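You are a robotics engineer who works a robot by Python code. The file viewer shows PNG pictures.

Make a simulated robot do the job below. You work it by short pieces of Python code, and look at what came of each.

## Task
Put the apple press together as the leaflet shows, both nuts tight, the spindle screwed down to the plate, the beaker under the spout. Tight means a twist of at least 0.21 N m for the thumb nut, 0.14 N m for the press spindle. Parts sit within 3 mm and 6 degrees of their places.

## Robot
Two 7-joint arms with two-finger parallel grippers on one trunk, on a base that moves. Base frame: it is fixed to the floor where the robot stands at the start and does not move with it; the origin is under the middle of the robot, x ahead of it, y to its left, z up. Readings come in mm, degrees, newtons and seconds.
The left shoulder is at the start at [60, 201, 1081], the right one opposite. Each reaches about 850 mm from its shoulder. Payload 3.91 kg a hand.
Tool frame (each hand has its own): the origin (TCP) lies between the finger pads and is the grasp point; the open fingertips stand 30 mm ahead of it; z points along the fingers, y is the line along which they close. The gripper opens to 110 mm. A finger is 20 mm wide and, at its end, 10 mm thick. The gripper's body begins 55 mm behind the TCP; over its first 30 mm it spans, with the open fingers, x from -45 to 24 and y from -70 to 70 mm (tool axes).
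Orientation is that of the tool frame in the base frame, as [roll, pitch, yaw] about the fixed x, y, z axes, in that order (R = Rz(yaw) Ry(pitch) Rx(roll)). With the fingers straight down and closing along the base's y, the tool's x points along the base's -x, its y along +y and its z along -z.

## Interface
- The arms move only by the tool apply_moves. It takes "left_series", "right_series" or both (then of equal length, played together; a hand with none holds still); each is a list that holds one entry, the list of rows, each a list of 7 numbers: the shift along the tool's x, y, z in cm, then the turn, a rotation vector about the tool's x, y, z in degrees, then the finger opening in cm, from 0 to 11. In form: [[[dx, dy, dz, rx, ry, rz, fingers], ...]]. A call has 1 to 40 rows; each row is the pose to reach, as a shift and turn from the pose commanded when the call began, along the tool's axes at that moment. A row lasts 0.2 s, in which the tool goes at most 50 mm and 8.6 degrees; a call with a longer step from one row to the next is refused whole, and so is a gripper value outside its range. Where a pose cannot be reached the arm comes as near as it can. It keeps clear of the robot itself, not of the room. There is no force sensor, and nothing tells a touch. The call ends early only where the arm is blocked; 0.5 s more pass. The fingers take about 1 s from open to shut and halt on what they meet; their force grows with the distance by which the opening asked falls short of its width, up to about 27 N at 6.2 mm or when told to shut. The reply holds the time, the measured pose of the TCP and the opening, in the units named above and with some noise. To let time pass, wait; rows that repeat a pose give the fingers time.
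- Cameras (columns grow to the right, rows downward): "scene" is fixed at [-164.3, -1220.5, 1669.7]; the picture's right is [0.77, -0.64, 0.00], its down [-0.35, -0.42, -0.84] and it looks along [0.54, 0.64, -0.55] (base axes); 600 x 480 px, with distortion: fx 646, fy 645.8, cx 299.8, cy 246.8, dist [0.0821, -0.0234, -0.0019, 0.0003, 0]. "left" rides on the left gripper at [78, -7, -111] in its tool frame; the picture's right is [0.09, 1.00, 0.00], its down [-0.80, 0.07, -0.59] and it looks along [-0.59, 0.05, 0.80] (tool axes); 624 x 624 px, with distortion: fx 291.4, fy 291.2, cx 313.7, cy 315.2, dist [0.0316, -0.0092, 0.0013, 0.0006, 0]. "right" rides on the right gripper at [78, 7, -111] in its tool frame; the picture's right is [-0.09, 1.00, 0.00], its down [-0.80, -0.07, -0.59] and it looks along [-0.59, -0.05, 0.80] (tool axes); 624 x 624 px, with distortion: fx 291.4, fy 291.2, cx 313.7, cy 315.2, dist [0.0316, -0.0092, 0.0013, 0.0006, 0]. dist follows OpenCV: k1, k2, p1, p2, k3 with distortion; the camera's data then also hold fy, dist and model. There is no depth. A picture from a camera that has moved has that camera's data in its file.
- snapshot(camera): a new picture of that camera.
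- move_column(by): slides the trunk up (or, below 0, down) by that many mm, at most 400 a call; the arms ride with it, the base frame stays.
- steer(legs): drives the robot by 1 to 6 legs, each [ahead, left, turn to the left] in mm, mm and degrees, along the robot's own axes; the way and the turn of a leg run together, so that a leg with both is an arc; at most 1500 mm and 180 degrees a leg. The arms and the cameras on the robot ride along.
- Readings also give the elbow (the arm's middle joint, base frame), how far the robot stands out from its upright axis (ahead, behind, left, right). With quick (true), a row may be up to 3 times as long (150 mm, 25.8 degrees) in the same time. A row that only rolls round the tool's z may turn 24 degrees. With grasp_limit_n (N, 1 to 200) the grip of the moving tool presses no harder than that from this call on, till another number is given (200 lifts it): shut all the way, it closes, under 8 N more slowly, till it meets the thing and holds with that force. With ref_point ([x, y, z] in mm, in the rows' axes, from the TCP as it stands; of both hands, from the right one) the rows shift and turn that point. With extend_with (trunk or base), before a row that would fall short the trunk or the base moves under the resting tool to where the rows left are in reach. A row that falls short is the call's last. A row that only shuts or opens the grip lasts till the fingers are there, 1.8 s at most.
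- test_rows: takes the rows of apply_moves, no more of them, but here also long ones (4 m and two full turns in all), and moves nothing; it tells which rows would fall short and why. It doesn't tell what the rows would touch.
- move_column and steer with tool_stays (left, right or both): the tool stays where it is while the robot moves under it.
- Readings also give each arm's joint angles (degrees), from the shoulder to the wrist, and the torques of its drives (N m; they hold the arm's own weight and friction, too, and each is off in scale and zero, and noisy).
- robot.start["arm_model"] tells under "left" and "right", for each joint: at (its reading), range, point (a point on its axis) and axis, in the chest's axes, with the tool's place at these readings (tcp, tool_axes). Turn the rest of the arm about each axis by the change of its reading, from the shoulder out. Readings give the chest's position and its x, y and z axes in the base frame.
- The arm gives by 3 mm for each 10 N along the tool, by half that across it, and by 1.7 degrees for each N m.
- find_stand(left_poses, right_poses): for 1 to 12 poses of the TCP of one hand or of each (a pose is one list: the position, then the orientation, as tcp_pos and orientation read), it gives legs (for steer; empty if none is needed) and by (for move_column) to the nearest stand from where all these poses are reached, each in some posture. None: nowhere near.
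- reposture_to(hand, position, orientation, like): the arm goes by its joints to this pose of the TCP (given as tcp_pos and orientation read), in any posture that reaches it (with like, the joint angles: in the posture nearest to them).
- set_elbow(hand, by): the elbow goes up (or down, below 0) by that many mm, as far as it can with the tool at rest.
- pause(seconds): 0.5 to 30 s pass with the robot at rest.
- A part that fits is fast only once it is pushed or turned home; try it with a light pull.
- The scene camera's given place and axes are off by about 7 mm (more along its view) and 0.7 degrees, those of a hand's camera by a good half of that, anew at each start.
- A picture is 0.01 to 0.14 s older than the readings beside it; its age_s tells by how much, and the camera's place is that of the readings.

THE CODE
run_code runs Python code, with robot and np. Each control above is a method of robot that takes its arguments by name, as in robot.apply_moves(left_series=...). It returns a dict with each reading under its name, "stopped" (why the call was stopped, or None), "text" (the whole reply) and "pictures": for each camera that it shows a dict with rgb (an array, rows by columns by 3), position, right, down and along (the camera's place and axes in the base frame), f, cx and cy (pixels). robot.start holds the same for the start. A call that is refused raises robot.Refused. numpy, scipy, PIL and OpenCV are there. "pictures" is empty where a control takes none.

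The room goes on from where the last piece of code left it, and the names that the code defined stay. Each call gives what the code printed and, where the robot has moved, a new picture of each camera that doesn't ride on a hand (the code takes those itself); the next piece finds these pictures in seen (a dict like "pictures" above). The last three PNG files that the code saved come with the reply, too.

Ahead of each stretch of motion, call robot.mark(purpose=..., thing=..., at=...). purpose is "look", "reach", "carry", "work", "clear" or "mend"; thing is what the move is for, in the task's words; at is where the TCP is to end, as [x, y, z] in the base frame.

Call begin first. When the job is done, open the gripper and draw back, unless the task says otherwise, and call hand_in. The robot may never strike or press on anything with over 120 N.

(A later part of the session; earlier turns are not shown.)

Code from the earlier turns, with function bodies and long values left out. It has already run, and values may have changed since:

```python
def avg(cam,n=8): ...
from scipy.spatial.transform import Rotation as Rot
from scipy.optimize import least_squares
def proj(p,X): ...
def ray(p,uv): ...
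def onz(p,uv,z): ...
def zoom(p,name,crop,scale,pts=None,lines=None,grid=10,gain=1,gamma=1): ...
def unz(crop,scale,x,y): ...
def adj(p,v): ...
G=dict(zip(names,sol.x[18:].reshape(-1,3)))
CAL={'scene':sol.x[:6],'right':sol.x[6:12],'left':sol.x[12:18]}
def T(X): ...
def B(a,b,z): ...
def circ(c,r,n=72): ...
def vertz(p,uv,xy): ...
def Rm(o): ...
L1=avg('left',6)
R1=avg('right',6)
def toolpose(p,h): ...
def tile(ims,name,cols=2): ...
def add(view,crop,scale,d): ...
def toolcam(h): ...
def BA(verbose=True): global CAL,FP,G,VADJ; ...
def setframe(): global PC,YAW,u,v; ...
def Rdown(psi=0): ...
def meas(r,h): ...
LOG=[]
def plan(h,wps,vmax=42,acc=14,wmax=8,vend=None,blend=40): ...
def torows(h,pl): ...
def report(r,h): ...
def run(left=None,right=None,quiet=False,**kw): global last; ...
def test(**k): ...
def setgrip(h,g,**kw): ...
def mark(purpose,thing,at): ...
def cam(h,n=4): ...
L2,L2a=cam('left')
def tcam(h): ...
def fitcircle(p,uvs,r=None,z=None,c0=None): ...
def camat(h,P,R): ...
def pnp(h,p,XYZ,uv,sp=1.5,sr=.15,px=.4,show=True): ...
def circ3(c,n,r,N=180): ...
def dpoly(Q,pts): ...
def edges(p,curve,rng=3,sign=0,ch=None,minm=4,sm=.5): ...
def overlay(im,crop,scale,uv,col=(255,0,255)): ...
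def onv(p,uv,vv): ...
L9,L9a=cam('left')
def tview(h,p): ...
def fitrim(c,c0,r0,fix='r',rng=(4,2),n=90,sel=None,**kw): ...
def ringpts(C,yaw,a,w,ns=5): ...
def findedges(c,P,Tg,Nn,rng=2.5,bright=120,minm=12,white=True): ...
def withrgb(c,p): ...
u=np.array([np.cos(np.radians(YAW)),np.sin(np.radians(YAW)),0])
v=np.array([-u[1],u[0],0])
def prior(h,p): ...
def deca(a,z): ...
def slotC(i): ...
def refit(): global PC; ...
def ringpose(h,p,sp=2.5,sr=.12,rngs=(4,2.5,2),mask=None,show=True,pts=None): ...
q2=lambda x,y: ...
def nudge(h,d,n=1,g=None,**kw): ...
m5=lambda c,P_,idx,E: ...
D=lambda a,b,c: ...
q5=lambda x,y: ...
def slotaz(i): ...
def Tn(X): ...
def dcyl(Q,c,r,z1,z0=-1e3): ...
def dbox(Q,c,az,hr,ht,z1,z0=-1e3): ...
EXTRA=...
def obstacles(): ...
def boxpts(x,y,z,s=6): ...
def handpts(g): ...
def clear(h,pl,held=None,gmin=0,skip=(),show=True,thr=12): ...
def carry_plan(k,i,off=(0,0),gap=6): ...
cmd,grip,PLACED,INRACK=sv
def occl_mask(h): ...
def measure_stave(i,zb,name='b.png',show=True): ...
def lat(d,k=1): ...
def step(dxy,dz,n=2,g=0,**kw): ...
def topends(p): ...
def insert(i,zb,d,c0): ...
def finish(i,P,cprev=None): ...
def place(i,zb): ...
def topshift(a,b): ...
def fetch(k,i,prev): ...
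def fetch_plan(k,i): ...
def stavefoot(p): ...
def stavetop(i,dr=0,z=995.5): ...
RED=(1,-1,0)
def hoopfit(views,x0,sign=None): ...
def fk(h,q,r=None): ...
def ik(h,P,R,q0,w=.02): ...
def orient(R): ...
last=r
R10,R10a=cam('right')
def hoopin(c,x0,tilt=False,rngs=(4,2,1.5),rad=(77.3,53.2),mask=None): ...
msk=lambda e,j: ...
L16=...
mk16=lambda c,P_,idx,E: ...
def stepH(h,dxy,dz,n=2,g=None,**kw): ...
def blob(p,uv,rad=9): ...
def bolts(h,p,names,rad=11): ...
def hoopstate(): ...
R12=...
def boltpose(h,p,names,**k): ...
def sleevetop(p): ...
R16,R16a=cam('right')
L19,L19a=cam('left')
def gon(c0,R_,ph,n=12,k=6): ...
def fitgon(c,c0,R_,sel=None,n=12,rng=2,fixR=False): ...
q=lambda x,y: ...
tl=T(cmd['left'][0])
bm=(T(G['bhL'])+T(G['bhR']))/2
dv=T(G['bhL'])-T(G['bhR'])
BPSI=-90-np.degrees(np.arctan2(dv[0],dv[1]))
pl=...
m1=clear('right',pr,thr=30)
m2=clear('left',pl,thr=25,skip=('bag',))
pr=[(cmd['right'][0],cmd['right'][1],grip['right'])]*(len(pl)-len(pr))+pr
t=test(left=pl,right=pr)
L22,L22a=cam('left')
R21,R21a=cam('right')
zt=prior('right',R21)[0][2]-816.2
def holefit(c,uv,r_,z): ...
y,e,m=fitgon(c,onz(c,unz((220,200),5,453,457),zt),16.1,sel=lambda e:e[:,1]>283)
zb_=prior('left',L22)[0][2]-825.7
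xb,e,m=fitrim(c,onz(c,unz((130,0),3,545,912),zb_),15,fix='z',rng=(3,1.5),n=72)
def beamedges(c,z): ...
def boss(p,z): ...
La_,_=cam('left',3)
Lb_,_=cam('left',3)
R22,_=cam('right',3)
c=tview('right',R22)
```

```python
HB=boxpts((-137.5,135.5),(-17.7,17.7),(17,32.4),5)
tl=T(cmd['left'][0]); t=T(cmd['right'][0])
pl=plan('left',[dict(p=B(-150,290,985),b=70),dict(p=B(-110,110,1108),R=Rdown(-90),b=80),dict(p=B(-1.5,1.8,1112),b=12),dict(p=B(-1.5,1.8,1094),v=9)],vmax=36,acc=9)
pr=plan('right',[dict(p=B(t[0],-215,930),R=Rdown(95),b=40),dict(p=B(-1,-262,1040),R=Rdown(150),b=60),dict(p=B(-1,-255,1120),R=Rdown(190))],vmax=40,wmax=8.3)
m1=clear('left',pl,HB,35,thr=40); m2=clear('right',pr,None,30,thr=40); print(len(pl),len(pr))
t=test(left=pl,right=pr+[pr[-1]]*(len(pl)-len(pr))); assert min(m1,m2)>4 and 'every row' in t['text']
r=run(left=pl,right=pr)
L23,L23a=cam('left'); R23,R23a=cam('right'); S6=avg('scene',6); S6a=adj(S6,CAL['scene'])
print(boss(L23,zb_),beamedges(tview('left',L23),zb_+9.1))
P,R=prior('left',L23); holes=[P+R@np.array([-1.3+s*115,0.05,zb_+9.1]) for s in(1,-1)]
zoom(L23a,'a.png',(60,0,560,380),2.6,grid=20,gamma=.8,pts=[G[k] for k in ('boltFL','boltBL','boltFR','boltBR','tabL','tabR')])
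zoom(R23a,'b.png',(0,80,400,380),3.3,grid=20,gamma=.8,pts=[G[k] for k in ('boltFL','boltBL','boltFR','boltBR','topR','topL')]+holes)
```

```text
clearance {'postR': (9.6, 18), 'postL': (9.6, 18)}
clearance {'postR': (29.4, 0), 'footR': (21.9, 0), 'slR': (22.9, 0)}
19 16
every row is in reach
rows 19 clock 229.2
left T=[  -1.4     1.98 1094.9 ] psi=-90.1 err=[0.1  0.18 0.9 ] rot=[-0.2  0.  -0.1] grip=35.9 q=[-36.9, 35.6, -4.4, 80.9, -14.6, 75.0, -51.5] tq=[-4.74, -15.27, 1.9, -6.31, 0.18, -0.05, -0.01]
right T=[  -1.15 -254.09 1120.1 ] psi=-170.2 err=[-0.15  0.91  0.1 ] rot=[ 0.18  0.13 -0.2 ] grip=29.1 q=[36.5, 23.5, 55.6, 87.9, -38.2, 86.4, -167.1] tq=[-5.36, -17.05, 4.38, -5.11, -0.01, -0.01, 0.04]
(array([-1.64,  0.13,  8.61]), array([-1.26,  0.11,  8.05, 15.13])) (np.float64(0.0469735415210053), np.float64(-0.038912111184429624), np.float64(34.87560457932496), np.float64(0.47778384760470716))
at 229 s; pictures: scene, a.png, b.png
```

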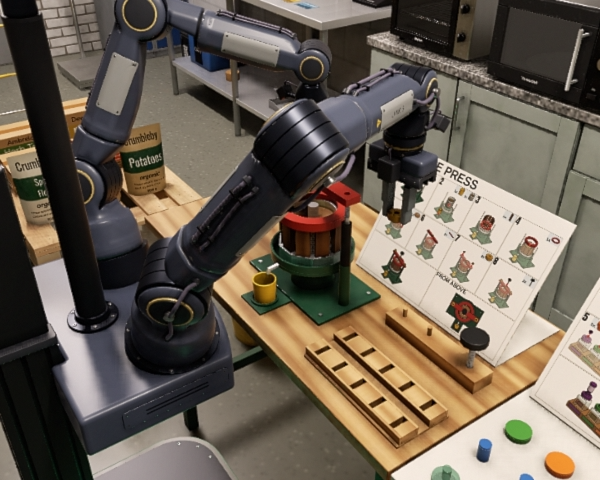

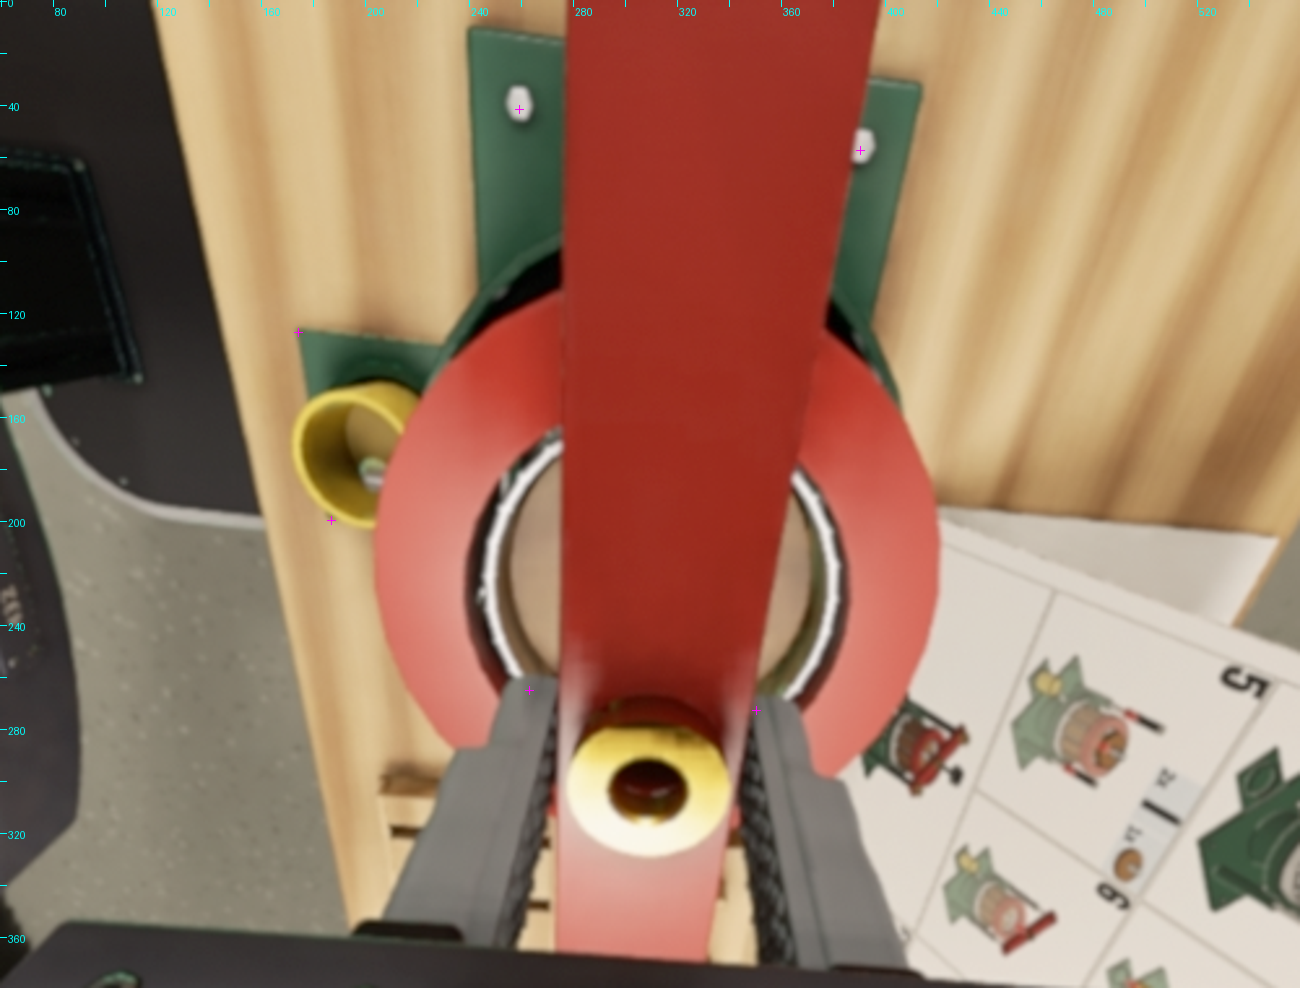

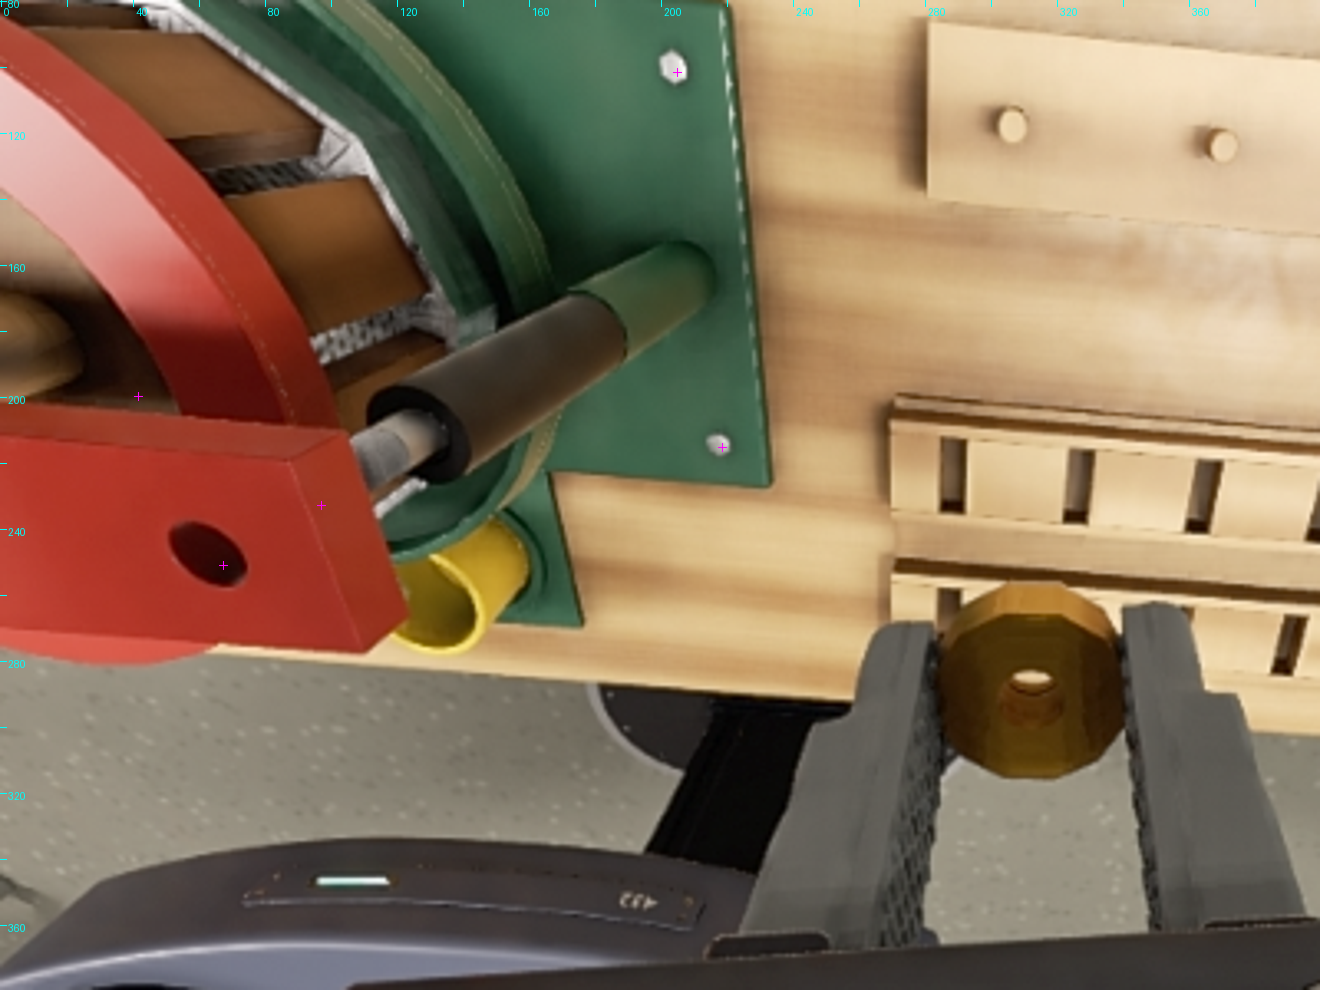

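```python
HC=B(0.3,0,997.7)
def leftpose(p,extra=[],show=True,names=('boltFL',)):
    h='left'; b=bolts(h,p,names,rad=9)+extra; P0,R0_=prior(h,p); x=np.zeros(6)
    mk=lambda x:camat(h,P0+x[:3],Rot.from_rotvec(np.radians(x[3:6])).as_matrix()@R0_)
    for g in (4,2):
        c=withrgb(mk(x),p); Es=[edges(c,circ(HC,r_,90),g,ch=RED,minm=8) for r_ in(77.3,53.2)]
        Es=[e[((e[:,0]<268)|(e[:,0]>398-e[:,1]*.17))&(e[:,1]<262)] for e in Es]
        def f(y):
            c_=mk(y); return np.concatenate([dpoly(proj(c_,circ(HC,r_,120)),e)/1.5 for r_,e in zip((77.3,53.2),Es)]+[((proj(c_,[a for a,_ in b])-np.array([q_ for _,q_ in b]))/.25).ravel(),y[:3]/1.2,y[3:]/.1])
        s=least_squares(f,x,loss='soft_l1'); x=s.x
    P=P0+x[:3]; R=Rot.from_rotvec(np.radians(x[3:])).as_matrix()@R0_; d=P-cmd[h][0]; e=np.degrees(Rot.from_matrix(R@cmd[h][1].T).as_rotvec())
    print('left',T(P),'minus cmd',np.array([d@u,d@v,d[2]]),'rot',np.array([e@u,e@v,e[2]]),'pts res',s.fun[-6-2*len(b):-6]*.25); return P,R,withrgb(mk(x),p)
q=lambda x,y:unz((60,0),2.6,x,y)
P,R,c=leftpose(L23,[(G['tabL'],q(298,329)),(G['boltBL'],q(862,145.5))])
hl=lambda P,R,z=zb_+9.1:[P+R@np.array([-1.3+s*115,0.05-s*.08,z]) for s in(1,-1)]
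for a,k in zip(hl(P,R),('topL','topR')): print(k,T(a),'rod',T(G[k]))
Pr,Rr,cr=boltpose('right',R23,['boltFR','boltBR'],sp=1.2,sr=.08,px=.25)
q=lambda x,y:unz((0,80),3.3,x,y)
for z_ in (1076,1078,1080):
    xh,e,m=fitrim(cr,onz(cr,q(208,553),z_),5.75,fix='z',rng=(3,1.5),n=48); print(z_,T(xh[:3]),xh[3],'corners',Tn(onz(cr,[q(293,461),q(358,653)],z_)))
xs,e,m=fitrim(cr,B(-1,-115,1014.5),10.8,fix='r',rng=(3,1.5),n=72,sel=lambda e:(e[:,0]<116)|(e[:,1]>222)|(e[:,1]<199)); print('sleeve top',T(xs[:3]),m)
zoom(cr,'b.png',(30,160,200,290),7,gamma=.7,lines=[circ(a,5.75) for a in hl(P,R)[1:]]+[circ(B(-.85,-114.9,1014.5),10.8),circ(B(-.85,-114.9,1023),5),circ(B(-.85,-114.9,913),12)])
```

```text
left [   0.      2.56 1094.53] minus cmd [1.5  0.76 0.53] rot [-0.14  0.09 -0.14] pts res [-0.08  0.3   0.02 -0.53 -0.18 -0.05]
topL [   0.23  116.22 1077.1 ] rod [  -0.22  115.42 1051.26]
topR [  -0.18 -113.78 1077.68] rod [  -0.85 -114.92 1051.27]
pnp [  -2.   -255.34 1120.8 ] minus cmd [-1.   -0.34  0.8 ] rot [ 0.15  0.13 -0.24] rms px 0.06380979857673151
1076 [  -1.36 -112.31 1076.  ] 5.888876238474648 corners [[  16.73 -132.96 1076.  ]
 [ -19.08 -131.18 1076.  ]]
1078 [  -0.33 -114.08 1078.  ] 5.814667268042787 corners [[  17.54 -134.47 1078.  ]
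 [ -17.82 -132.71 1078.  ]]
1080 [   0.71 -115.85 1080.  ] 5.738693314972914 corners [[  18.34 -135.97 1080.  ]
 [ -16.56 -134.24 1080.  ]]
sleeve top [   0.65 -117.13 1015.22] 0.08202119049940576
at 229 s; pictures: b.png
```

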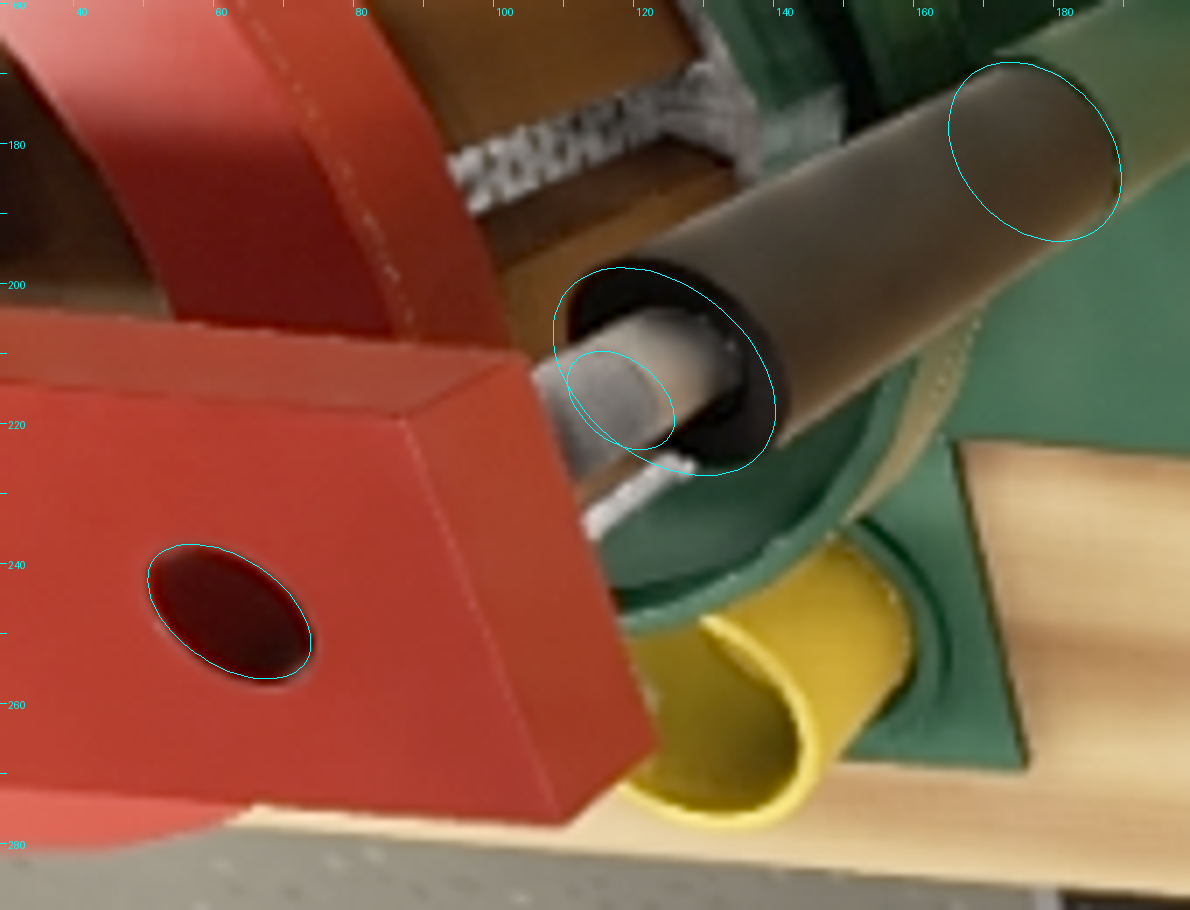

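```python
def beamstate():
    p,_=cam('left',3); P,R,c=leftpose(p); hs=hl(P,R)
    pr_,_=cam('right',3); crr=withrgb(cr,pr_); xh,e,m=fitrim(crr,hs[1],5.8,fix='rz',rng=(6,3,1.5),n=48)
    print('holes',T(hs[0]),T(hs[1]),'right cam',T(xh[:3]),'boss',boss(p,zb_)[1],'edges',np.array(beamedges(tview('left',p),zb_+9.1)))
    tile([zoom(crr,None,(30,160,200,290),4.5,gamma=.7,lines=[circ(hs[1],5.75)]),zoom(c,None,(200,100,450,380),2.1)],'b.png'); return hs
r=stepH('left',-.1*u-.8*v,-8,2)
hs=beamstate(); d=B(-.25,.05,0)-(hs[0]+hs[1])/2; print(d@u,d@v)
if np.linalg.norm(d[:2])<1.2:
    r=stepH('left',lat(d,.5),-10,3); hs=beamstate()
```

```text
rows 2 clock 229.8
left T=[  -0.78    0.94 1087.7 ] psi=-90.1 err=[ 0.82 -0.06  1.7 ] rot=[-0.2  0.  -0.1] grip=35.9 q=[-36.8, 36.0, -4.4, 81.7, -14.7, 73.9, -51.2] tq=[-5.62, -14.49, 2.03, -6.74, 0.21, 0.05, 0.09]
left [  -0.53    1.27 1087.96] minus cmd [1.07 0.27 1.96] rot [-0.14  0.05 -0.06] pts res [-0.18 -0.01]
holes [  -0.46  114.93 1070.54] [  -0.55 -115.07 1071.09] right cam [  -1.02 -115.23 1071.09] boss [-1.24  0.12  8.05 15.21] edges [ 0.03 -0.04 34.77  0.55]
0.2518442936862514 0.11866801936844348
rows 3 clock 230.6
left T=[  -0.74    1.45 1085.  ] psi=-90.1 err=[0.74 0.39 9.  ] rot=[ 0.1 -0.3 -0.1] grip=35.9 q=[-36.8, 36.2, -4.4, 82.2, -14.9, 73.1, -51.1] tq=[-3.26, -8.32, 1.16, -2.47, 0.25, -0.52, 0.06]
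left [  -1.36    1.05 1084.55] minus cmd [ 0.11 -0.01  8.55] rot [-0.06 -0.23 -0.04] pts res [-0.15  0.08]
holes [  -1.24  114.74 1067.29] [  -1.25 -115.26 1067.51] right cam [  -0.74 -115.98 1067.51] boss [-1.26  0.1   8.05 15.19] edges [ 0.04 -0.03 34.78  0.56]
at 231 s; pictures: scene, b.png
```

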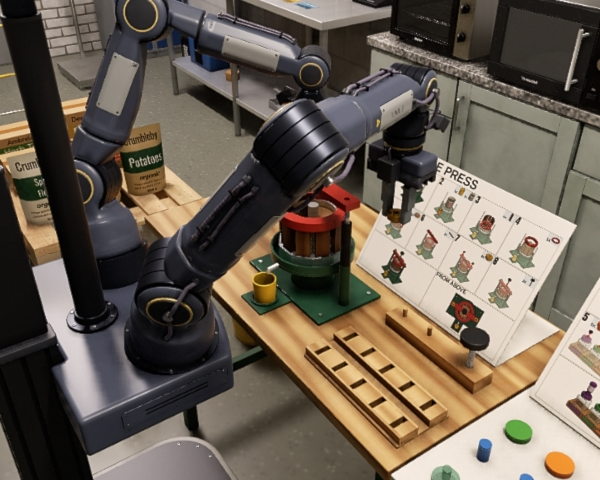

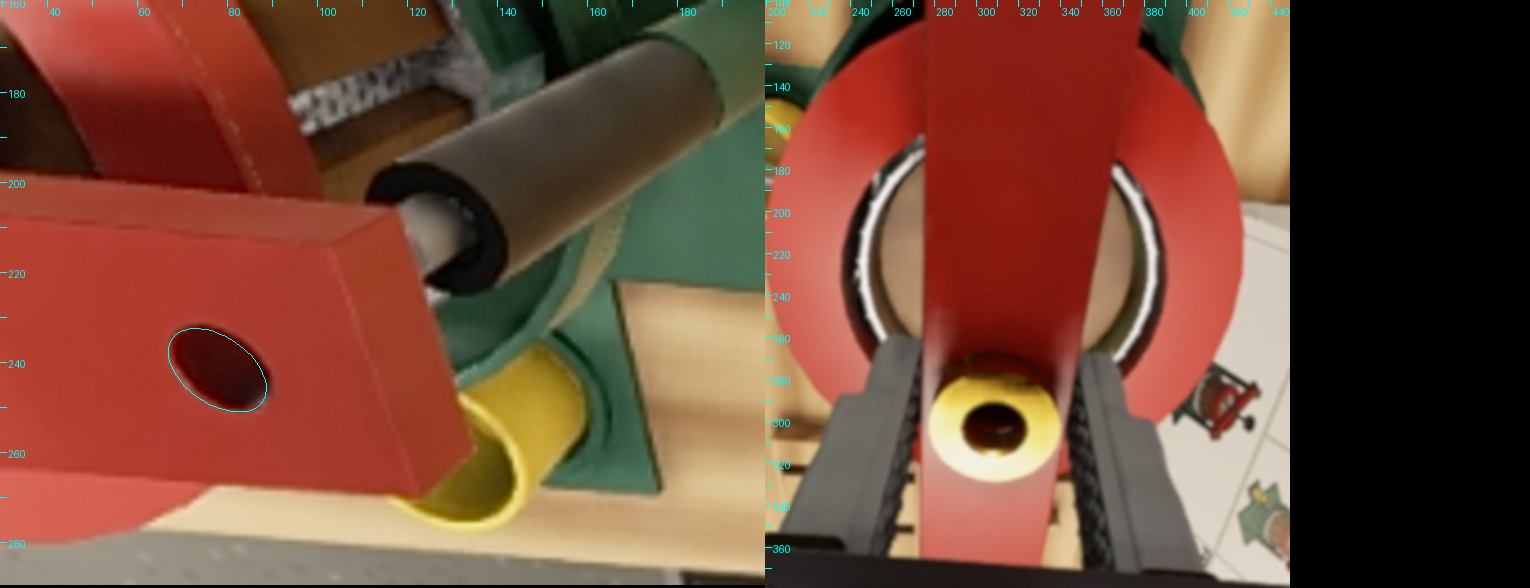

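```python
def rodsil(c,X,r_,zs,rng=3):
    """signed offset (mm) of the rod's outline centre, across the line of sight; and its radius"""
    dh=(X-c['position'])*[1,1,0]; dh/=np.linalg.norm(dh); pp=np.cross([0,0,1],dh); o=[]
    for s in(1,-1):
        cv=np.array([X*[1,1,0]+[0,0,z_]+s*r_*pp for z_ in zs]); e=edges(c,cv,rng,minm=5)
        if len(e)<4: return None
        D=ray(c,e); a=np.arcsin((D@pp)/np.linalg.norm(D[:,:2],axis=1)); dist=np.linalg.norm((X-c['position'])[:2]); o.append(np.median(np.sin(a))*dist)
    return np.array([pp@u,pp@v]),(o[0]+o[1])/2,(o[0]-o[1])/2
RR=B(0,-115,1051); RL=B(0,115,1051)
for nm,p in (('L9',L9),('L2',L2),('L19',L19),('L16',L16),('R10',R10),('R16',R16),('R12',R12),('L1',L1),('R1',R1),('R23',R23)):
    c=withrgb(VADJ[nm],p) if nm!='R23' else cr
    for lab,X in (('R',RR),('L',RL)):
        for zs in (np.linspace(930,1000,24),np.linspace(1019,1048,20)):
            Q=proj(c,[X*[1,1,0]+[0,0,z_] for z_ in zs])
            if (Q>4).all() and (Q[:,0]<620).all() and (Q[:,1]<352).all():
                o=rodsil(c,X,5,zs)
                if o: print(nm,lab,int(zs[0]),o[0],'off %.2f rad %.2f'%o[1:])
```

```text
L9 R 930 [0.83 0.56] off -0.13 rad 4.91
L9 L 930 [-0.84  0.54] off 0.18 rad 4.76
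L19 R 1019 [0.82 0.57] off 0.45 rad 5.36
L19 L 1019 [-0.84  0.55] off -0.06 rad 4.64
R10 R 930 [-0.98  0.19] off 0.32 rad 4.94
R10 R 1019 [-0.98  0.19] off 0.59 rad 4.90
R16 R 930 [0.13 0.99] off -0.10 rad 5.19
R16 R 1019 [0.13 0.99] off 0.14 rad 5.22
R16 L 1019 [-0.94  0.35] off 0.26 rad 4.84
R12 R 930 [0.95 0.31] off -0.10 rad 4.90
R12 R 1019 [0.95 0.31] off -0.12 rad 4.72
R12 L 930 [0.13 0.99] off 0.36 rad 5.05
R12 L 1019 [0.13 0.99] off 0.29 rad 4.83
L1 R 930 [0.66 0.75] off 1.13 rad 5.32
L1 L 930 [-0.49  0.87] off 0.36 rad 4.64
L1 L 1019 [-0.49  0.87] off 1.07 rad 4.72
R1 R 930 [-0.76  0.65] off -0.11 rad 4.78
R1 R 1019 [-0.76  0.65] off 0.43 rad 5.11
R23 R 1019 [-0.86 -0.51] off 0.43 rad 6.13
at 231 s; pictures: none, as the robot has not moved
```

```python
mark("mend","beam",B(0,0,1047))
P0,R0_=cmd['left']; z0=P0[2]; Pz=lambda a,b,z_:P0*[1,1,0]+a*u+b*v+[0,0,z_]
r=run(left=[(Pz(0,0,1082.5),R0_,0),(Pz(.7,.25,1082.5),R0_,0),(Pz(1.4,.5,1082),R0_,0),(Pz(1.4,.5,1080.5),R0_,0)])
hs=beamstate()
```

```text
rows 4 clock 231.6
left T=[   0.98    1.44 1080.9 ] psi=-90.2 err=[ 1.05 -0.12  0.4 ] rot=[-0.  -0.1 -0.2] grip=35.9 q=[-36.5, 36.4, -4.3, 82.2, -14.8, 73.0, -51.2] tq=[-5.02, -14.95, 1.86, -6.13, 0.18, -0.14, 0.02]
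left [   0.19    1.31 1081.94] minus cmd [ 0.26 -0.25  1.44] rot [-0.09  0.05 -0.05] pts res [-0.21  0.09]
holes [   0.24  114.98 1064.61] [   0.2  -115.02 1064.98] right cam [   0.15 -115.27 1064.98] boss [-1.28  0.11  8.05 15.14] edges [ 0.03 -0.01 34.86  0.54]
at 232 s; pictures: scene, b.png
```

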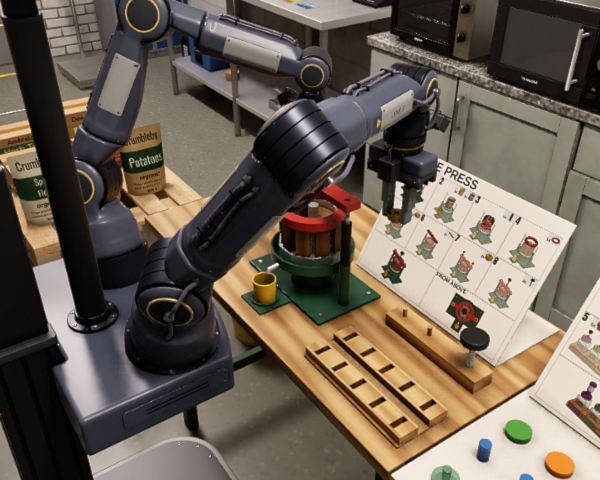

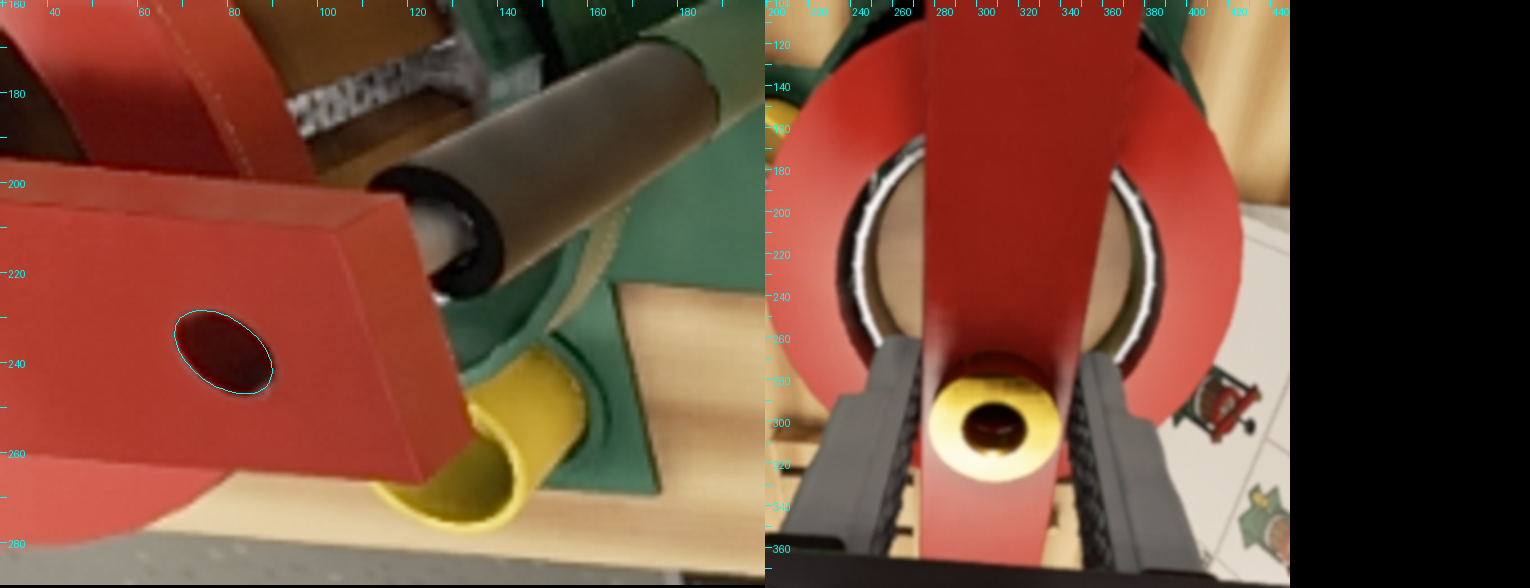

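```python
import inspect
print(T(cmd['left'][0]), T(cmd['right'][0]), grip)
print(EXTRA.keys() if isinstance(EXTRA,dict) else EXTRA)
print(G)
```

```text
[  -0.07    1.56 1080.5 ] [  -1. -255. 1120.] {'left': 0, 'right': 0.0}
dict_keys(['sp', 'hoop', 'slL', 'slR'])
{'bhL': array([533.12,  92.92, 816.58]), 'bhR': array([ 496.25, -134.2 ,  816.57]), 'boss': array([514.45, -20.45, 825.68]), 'knob': array([624.89,  62.  , 844.19]), 'nutL': array([746.61,  95.22, 816.27]), 'beaker': array([ 654.15, -136.23,  852.72]), 'boltFL': array([ 580.84, -211.34,  813.31]), 'boltFR': array([ 553.86, -450.09,  813.33]), 'tabL': array([ 472.77, -279.43,  804.29]), 'tabR': array([ 464.19, -358.81,  804.1 ]), 'baseFL': array([ 564.57, -189.97,  807.22]), 'seat': array([ 504.02, -323.05,  809.51]), 'f2': array([ 467.08, -597.43,  915.  ]), 'f3': array([ 461.54, -650.14,  914.86]), 'f4': array([ 455.22, -703.94,  915.  ]), 'f5': array([ 449.08, -758.5 ,  915.01]), 'b4': array([ 523.1 , -711.62,  914.86]), 'b5': array([ 516.89, -765.54,  914.92]), 'blue': array([ 514.13, -884.36,  833.97]), 'slot0': array([ 568.34, -330.66,  911.87]), 'postR': array([ 618.18, -452.07,  912.49]), 'postL': array([ 644.53, -223.17,  912.49]), 'baseFR': array([ 533.44, -466.63,  807.19]), 'topL': array([ 644.51, -223.1 , 1051.26]), 'slot1': array([ 576.04, -369.45,  911.93]), 'slot2': array([ 605.25, -395.75,  912.08]), 'slot3': array([ 644.65, -400.42,  911.93]), 'slot4': array([ 678.96, -380.95,  911.99]), 'slot5': array([ 696.06, -344.7 ,  911.82]), 'slot6': array([ 687.3 , -306.28,  911.77]), 'slot7': array([ 658.09, -279.51,  911.88]), 'slot8': array([ 619.04, -275.13,  911.85]), 'slot9': array([ 584.5 , -294.71,  911.75]), 'nutR': array([ 607.69, -530.47,  816.21]), 'sl1': array([ 664.25, -583.  ,  929.66]),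 'sl2': array([ 656.53, -652.98,  929.76]), 'f1': array([ 473.28, -543.21,  914.92]), 'b1': array([ 541.41, -550.91,  914.79]), 'b2': array([ 534.98, -604.98,  914.8 ]), 'b3': array([ 529.08, -658.48,  915.01]), 'sp': array([ 645.84, -757.47,  901.37]), 'boltBR': array([ 683.18, -464.76,  813.29]), 'topR': array([ 618.22, -451.93, 1051.27]), 'boltBL': array([ 709.63, -225.91,  813.31])}
at 232 s; pictures: none, as the robot has not moved
```

```python
mark('carry','beam',B(-0.2,1.5,1047))
r=stepH('left',-0.2*u,-12,n=3)
r=None
```

```text
rows 3 clock 232.7
left T=[   1.49    1.3  1069.3 ] psi=-90.2 err=[ 1.77 -0.26  0.8 ] rot=[-0.  -0.1 -0.2] grip=35.9 q=[-36.1, 37.1, -4.4, 83.3, -15.0, 71.1, -51.1] tq=[-4.99, -14.76, 1.93, -6.38, 0.13, -0.08, -0.05]
at 233 s; pictures: scene
```

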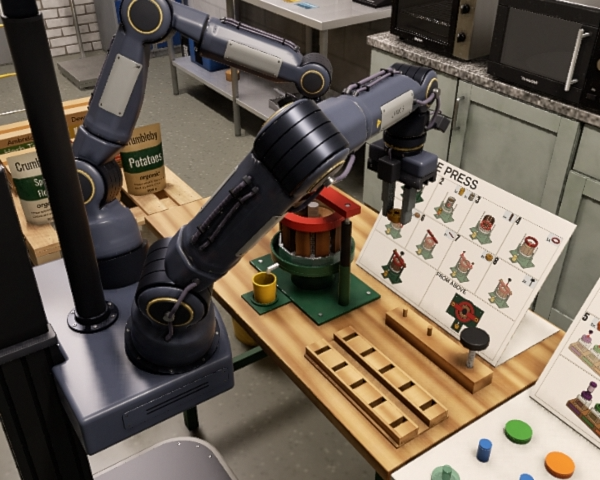

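```python
for l in LOG[-5:]: print(T(l[0]['left'][0]), l[1]['left_joint torques'])
r=stepH('left',-0.2*u,-18,n=3)
```

```text
[  -1.5    1.8 1094. ] [-4.74, -15.27, 1.9, -6.31, 0.18, -0.05, -0.01]
[  -1.6    1.  1086. ] [-5.62, -14.49, 2.03, -6.74, 0.21, 0.05, 0.09]
[  -1.47    1.06 1076.  ] [-3.26, -8.32, 1.16, -2.47, 0.25, -0.52, 0.06]
[  -0.07    1.56 1080.5 ] [-5.02, -14.95, 1.86, -6.13, 0.18, -0.14, 0.02]
[  -0.27    1.56 1068.5 ] [-4.99, -14.76, 1.93, -6.38, 0.13, -0.08, -0.05]
rows 3 clock 233.6
left T=[   0.91    1.13 1050.8 ] psi=-90.2 err=[ 1.38 -0.43  0.3 ] rot=[-0.  -0.1 -0.2] grip=35.9 q=[-35.6, 38.2, -4.5, 85.3, -15.3, 68.0, -50.8] tq=[-4.93, -15.54, 2.31, -6.21, 0.18, -0.09, 0.0]
at 234 s; pictures: scene
```

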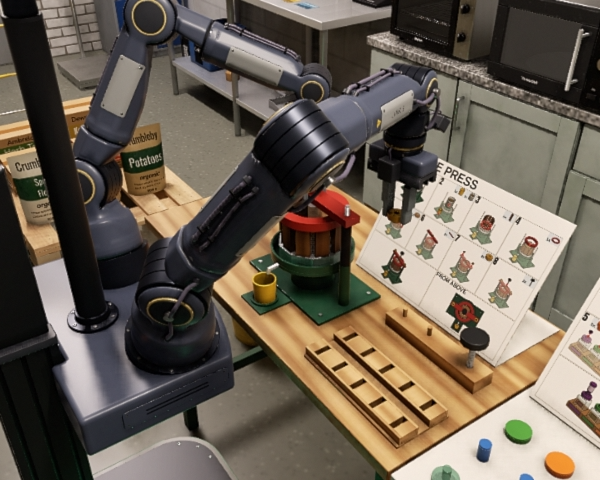

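```python
r=stepH('left',0*u,-5,n=2)
pr_,cr2=cam('right',3); pl_,cl2=cam('left',3)
tile([zoom(cr2,None,(0,100,312,412),2,gamma=.7),zoom(cl2,None,(0,0,624,624),1)],'b.png')
```

```text
rows 2 clock 234.3
left T=[   0.7     2.12 1046.7 ] psi=-90.1 err=[1.17 0.56 1.2 ] rot=[-0.5  0.  -0.1] grip=35.9 q=[-35.2, 38.3, -4.4, 85.9, -15.2, 67.0, -51.0] tq=[-4.58, -14.75, 1.82, -5.65, 0.11, -0.07, 0.02]
at 234 s; pictures: scene, b.png
```

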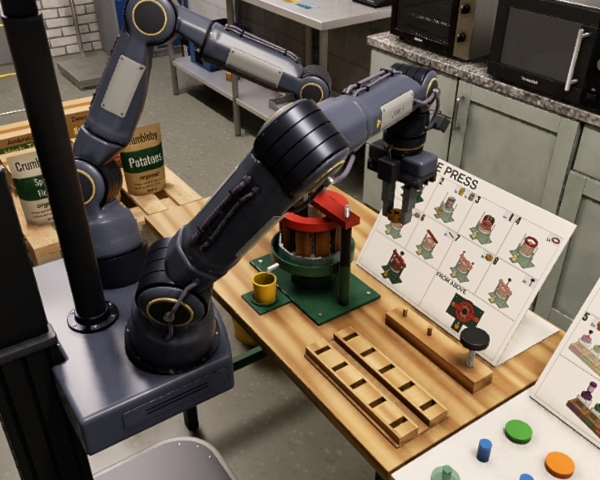

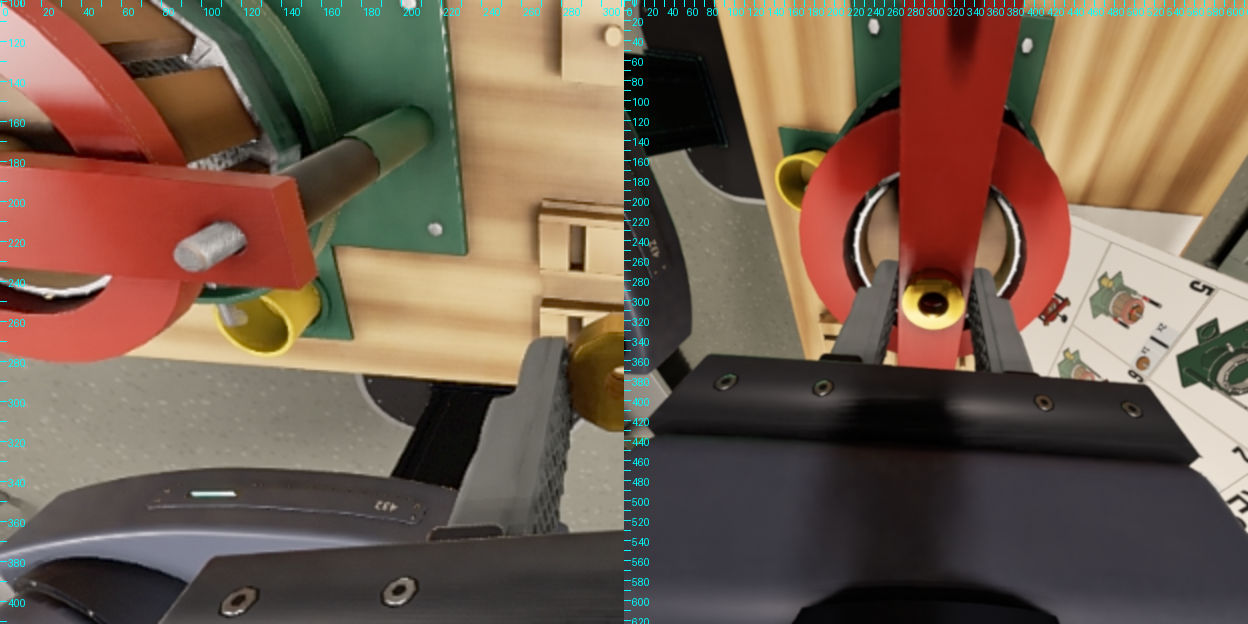

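```python
qL=np.array(last['left_joint angles']); qR=np.array(last['right_joint angles'])
for ps in (-90,-60,0,60,120):
    q,e=ik('left',B(0,115,1070),Rdown(ps),np.r_[qL[:6],np.clip(39+ps,-170,170)]); print('L post',ps,q.round(0),round(e,2))
for ps in (0,60,120,150):
    q,e=ik('left',B(65.8,443.1,835),Rdown(ps),np.r_[qL[:6],np.clip(20+ps,-170,170)]); print('L nut',ps,q.round(0),round(e,2))
for ps in (190,100,0,-100,-140):
    q,e=ik('right',B(0,-115,1070),Rdown(ps),np.r_[qR[:6],np.clip(32-ps,-170,170)]); print('R post',ps,q.round(0),round(e,2))
print(robot.start['arm_model']['right']['axis'][6], last['chest position'])
```

```text
L post -90 [-27.  27.  -8.  92. -17.  69. -63.] 0.0
L post -60 [-27.  27.  -8.  92. -17.  69. -33.] 0.0
L post 0 [-27.  27.  -8.  92. -17.  69.  27.] 0.0
L post 60 [-27.  27.  -8.  92. -17.  69.  87.] 0.0
L post 120 [-27.  27.  -8.  92. -17.  69. 147.] 0.0
L nut 0 [ 22.  50.  -9.  74. -15.  47. -18.] 0.01
L nut 60 [ 22.  50.  -9.  74. -15.  47.  42.] 0.01
L nut 120 [ 22.  50.  -9.  74. -15.  47. 102.] 0.01
L nut 150 [ 22.  50.  -9.  74. -15.  47. 132.] 0.01
R post 190 [  17.   35.   53.   93.  -45.   82. -143.] 0.0
R post 100 [ 17.  35.  53.  93. -45.  82. -53.] 0.0
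R post 0 [ 17.  35.  53.  93. -45.  82.  47.] 0.0
R post -100 [ 17.  35.  53.  93. -45.  82. 147.] 0.0
R post -140 [-11.  26.  12.  93. -25.  71. 172.] 0.03
[0.002, 0.0001, -1.0] [180.7, -279.5, 1080.8]
at 234 s; pictures: none, as the robot has not moved
```

```python
EXTRA['beam']=lambda Q:dbox(Q,(0,0),0,18,135,1029.5,1013)
EXTRA['boss']=lambda Q:dcyl(Q,(0,0),16,1038.5,1013)
Pl=cmd['left'][0]; nl=T(G['nutL'])
mark('clear','beam',B(0,10,1110))
setgrip('left',52,quiet=True)
wl=[dict(p=B(0,8,1112),R=Rdown(-88),v=30,b=25),dict(p=B(22,160,1125),R=Rdown(-20),b=60),dict(p=B(48,320,1060),R=Rdown(55),b=80),dict(p=B(nl[0],nl[1],895),R=Rdown(120))]
pl=plan('left',wl,vmax=42,acc=14,wmax=8.3)
pr=plan('right',[dict(p=B(0.5,-130,1115),b=20),dict(p=B(1.2,-115.5,1096),v=14)],vmax=26,acc=8)
pr=[(cmd['right'][0],cmd['right'][1],0)]*10+pr
print(len(pl),len(pr))
clear('left',pl,thr=25); 
test(left=pl,right=pr+[pr[-1]]*(len(pl)-len(pr)))
for i in range(0,len(pl),2): print(i,T(pl[i][0]),T(pr[min(i,len(pr)-1)][0]))
```

```text
29 19
clearance {'hoop': (23.3, 0), 'beam': (7.5, 0), 'boss': (9.6, 0)}
left hand would fall short: row 25, 26, 27, 28, 29 (row 25: joint 7 at its end (1 is at the shoulder); short by 5.0 mm and 74.0 degrees; another posture of the arm reaches the last pose; with extend_with the robot looks for a place from which the rows are in reach)
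0 [  -0.38    2.87 1059.01] [  -1. -255. 1120.]
2 [   0.87   13.72 1106.46] [  -1. -255. 1120.]
4 [   5.36   45.02 1115.17] [  -1. -255. 1120.]
6 [  10.68   81.76 1118.31] [  -1. -255. 1120.]
8 [  16.    118.4  1120.84] [  -1. -255. 1120.]
10 [  21.39  154.34 1118.8 ] [  -0.92 -248.11 1119.72]
12 [  26.98  190.3  1111.25] [  -0.5  -213.15 1118.33]
14 [  32.66  225.57 1098.36] [   0.09 -164.3  1116.37]
16 [  38.31  260.4  1083.81] [   0.68 -128.72 1109.33]
18 [  43.49  292.83 1066.07] [   1.2 -115.5 1096. ]
20 [  48.4   324.3  1042.75] [   1.2 -115.5 1096. ]
22 [  53.7   359.56 1006.52] [   1.2 -115.5 1096. ]
24 [ 58.22 390.87 965.03] [   1.2 -115.5 1096. ]
26 [ 62.71 422.   923.31] [   1.2 -115.5 1096. ]
28 [ 65.76 443.13 895.  ] [   1.2 -115.5 1096. ]
at 235 s; pictures: scene
```

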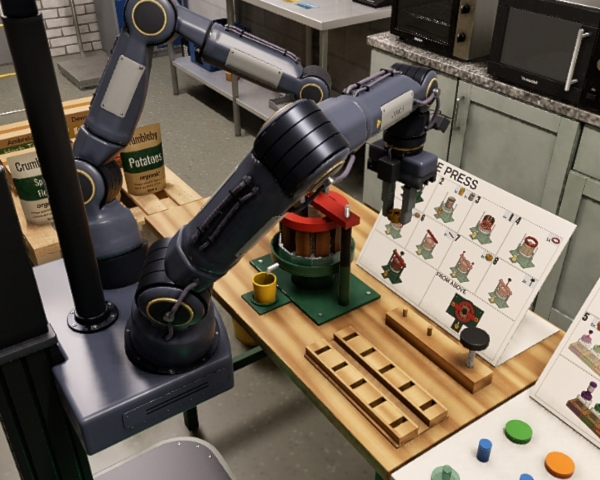

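```python
def torows(h,pl):
    P0,R0_=cmd[h]; out=[]; prev=np.zeros(3)
    for P,R,g in pl:
        w=np.degrees(Rot.from_matrix(R0_.T@R).as_rotvec()); a=np.linalg.norm(w)
        if a>1e-6:
            w=min([w*(a+360*k)/a for k in(-1,0,1)],key=lambda x:np.linalg.norm(x-prev))
        prev=w; out.append([float(x) for x in np.r_[R0_.T@(P-P0)/10,w,np.clip(g/10,0,11)]])
    return out
print(np.array(torows('left',pl))[-7:,3:6])
test(left=pl,right=pr+[pr[-1]]*(len(pl)-len(pr)));
```

```text
[[  -0.      0.   -165.98]
 [  -0.      0.   -174.19]
 [   0.      0.   -182.41]
 [   0.      0.   -190.63]
 [  -0.      0.   -198.85]
 [   0.      0.   -206.38]
 [  -0.      0.   -210.  ]]
every row is in reach
at 235 s; pictures: scene
```

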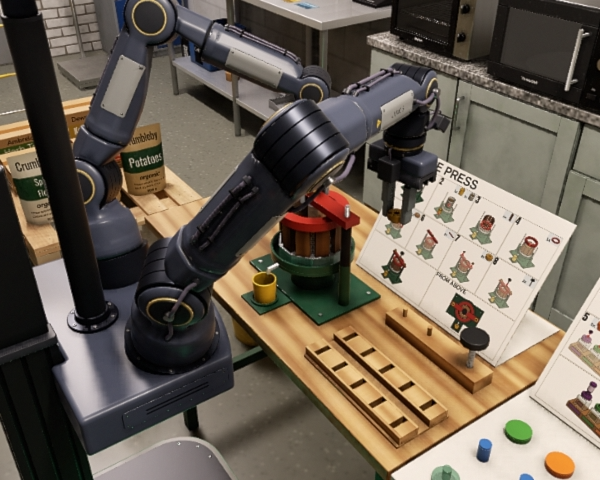

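```python
mark('reach','thumb nut',B(nl[0],nl[1],895))
r=run(left=pl,right=pr)
pr_,cr2=cam('right',4); pl_,cl2=cam('left',4)
tile([zoom(cr2,None,(0,0,624,624),1,gamma=.8),zoom(cl2,None,(0,0,624,624),1)],'b.png')
```

```text
rows 29 clock 242.2
left T=[ 66.13 443.26 897.  ] psi=119.9 err=[0.37 0.13 2.  ] rot=[-0.  -0.  -0.1] grip=51.8 q=[-1.6, 51.7, -48.4, 75.2, 22.8, 55.5, 78.8] tq=[-6.13, -16.67, -2.11, -4.39, 0.13, 0.05, 0.06]
right T=[   1.95 -115.78 1096.5 ] psi=-170.2 err=[ 0.75 -0.28  0.5 ] rot=[ 0.18  0.13 -0.2 ] grip=29.1 q=[15.1, 33.1, 52.7, 89.7, -42.0, 84.7, -144.8] tq=[-5.88, -18.76, 4.82, -4.83, -0.06, -0.02, -0.01]
at 242 s; pictures: scene, b.png
```

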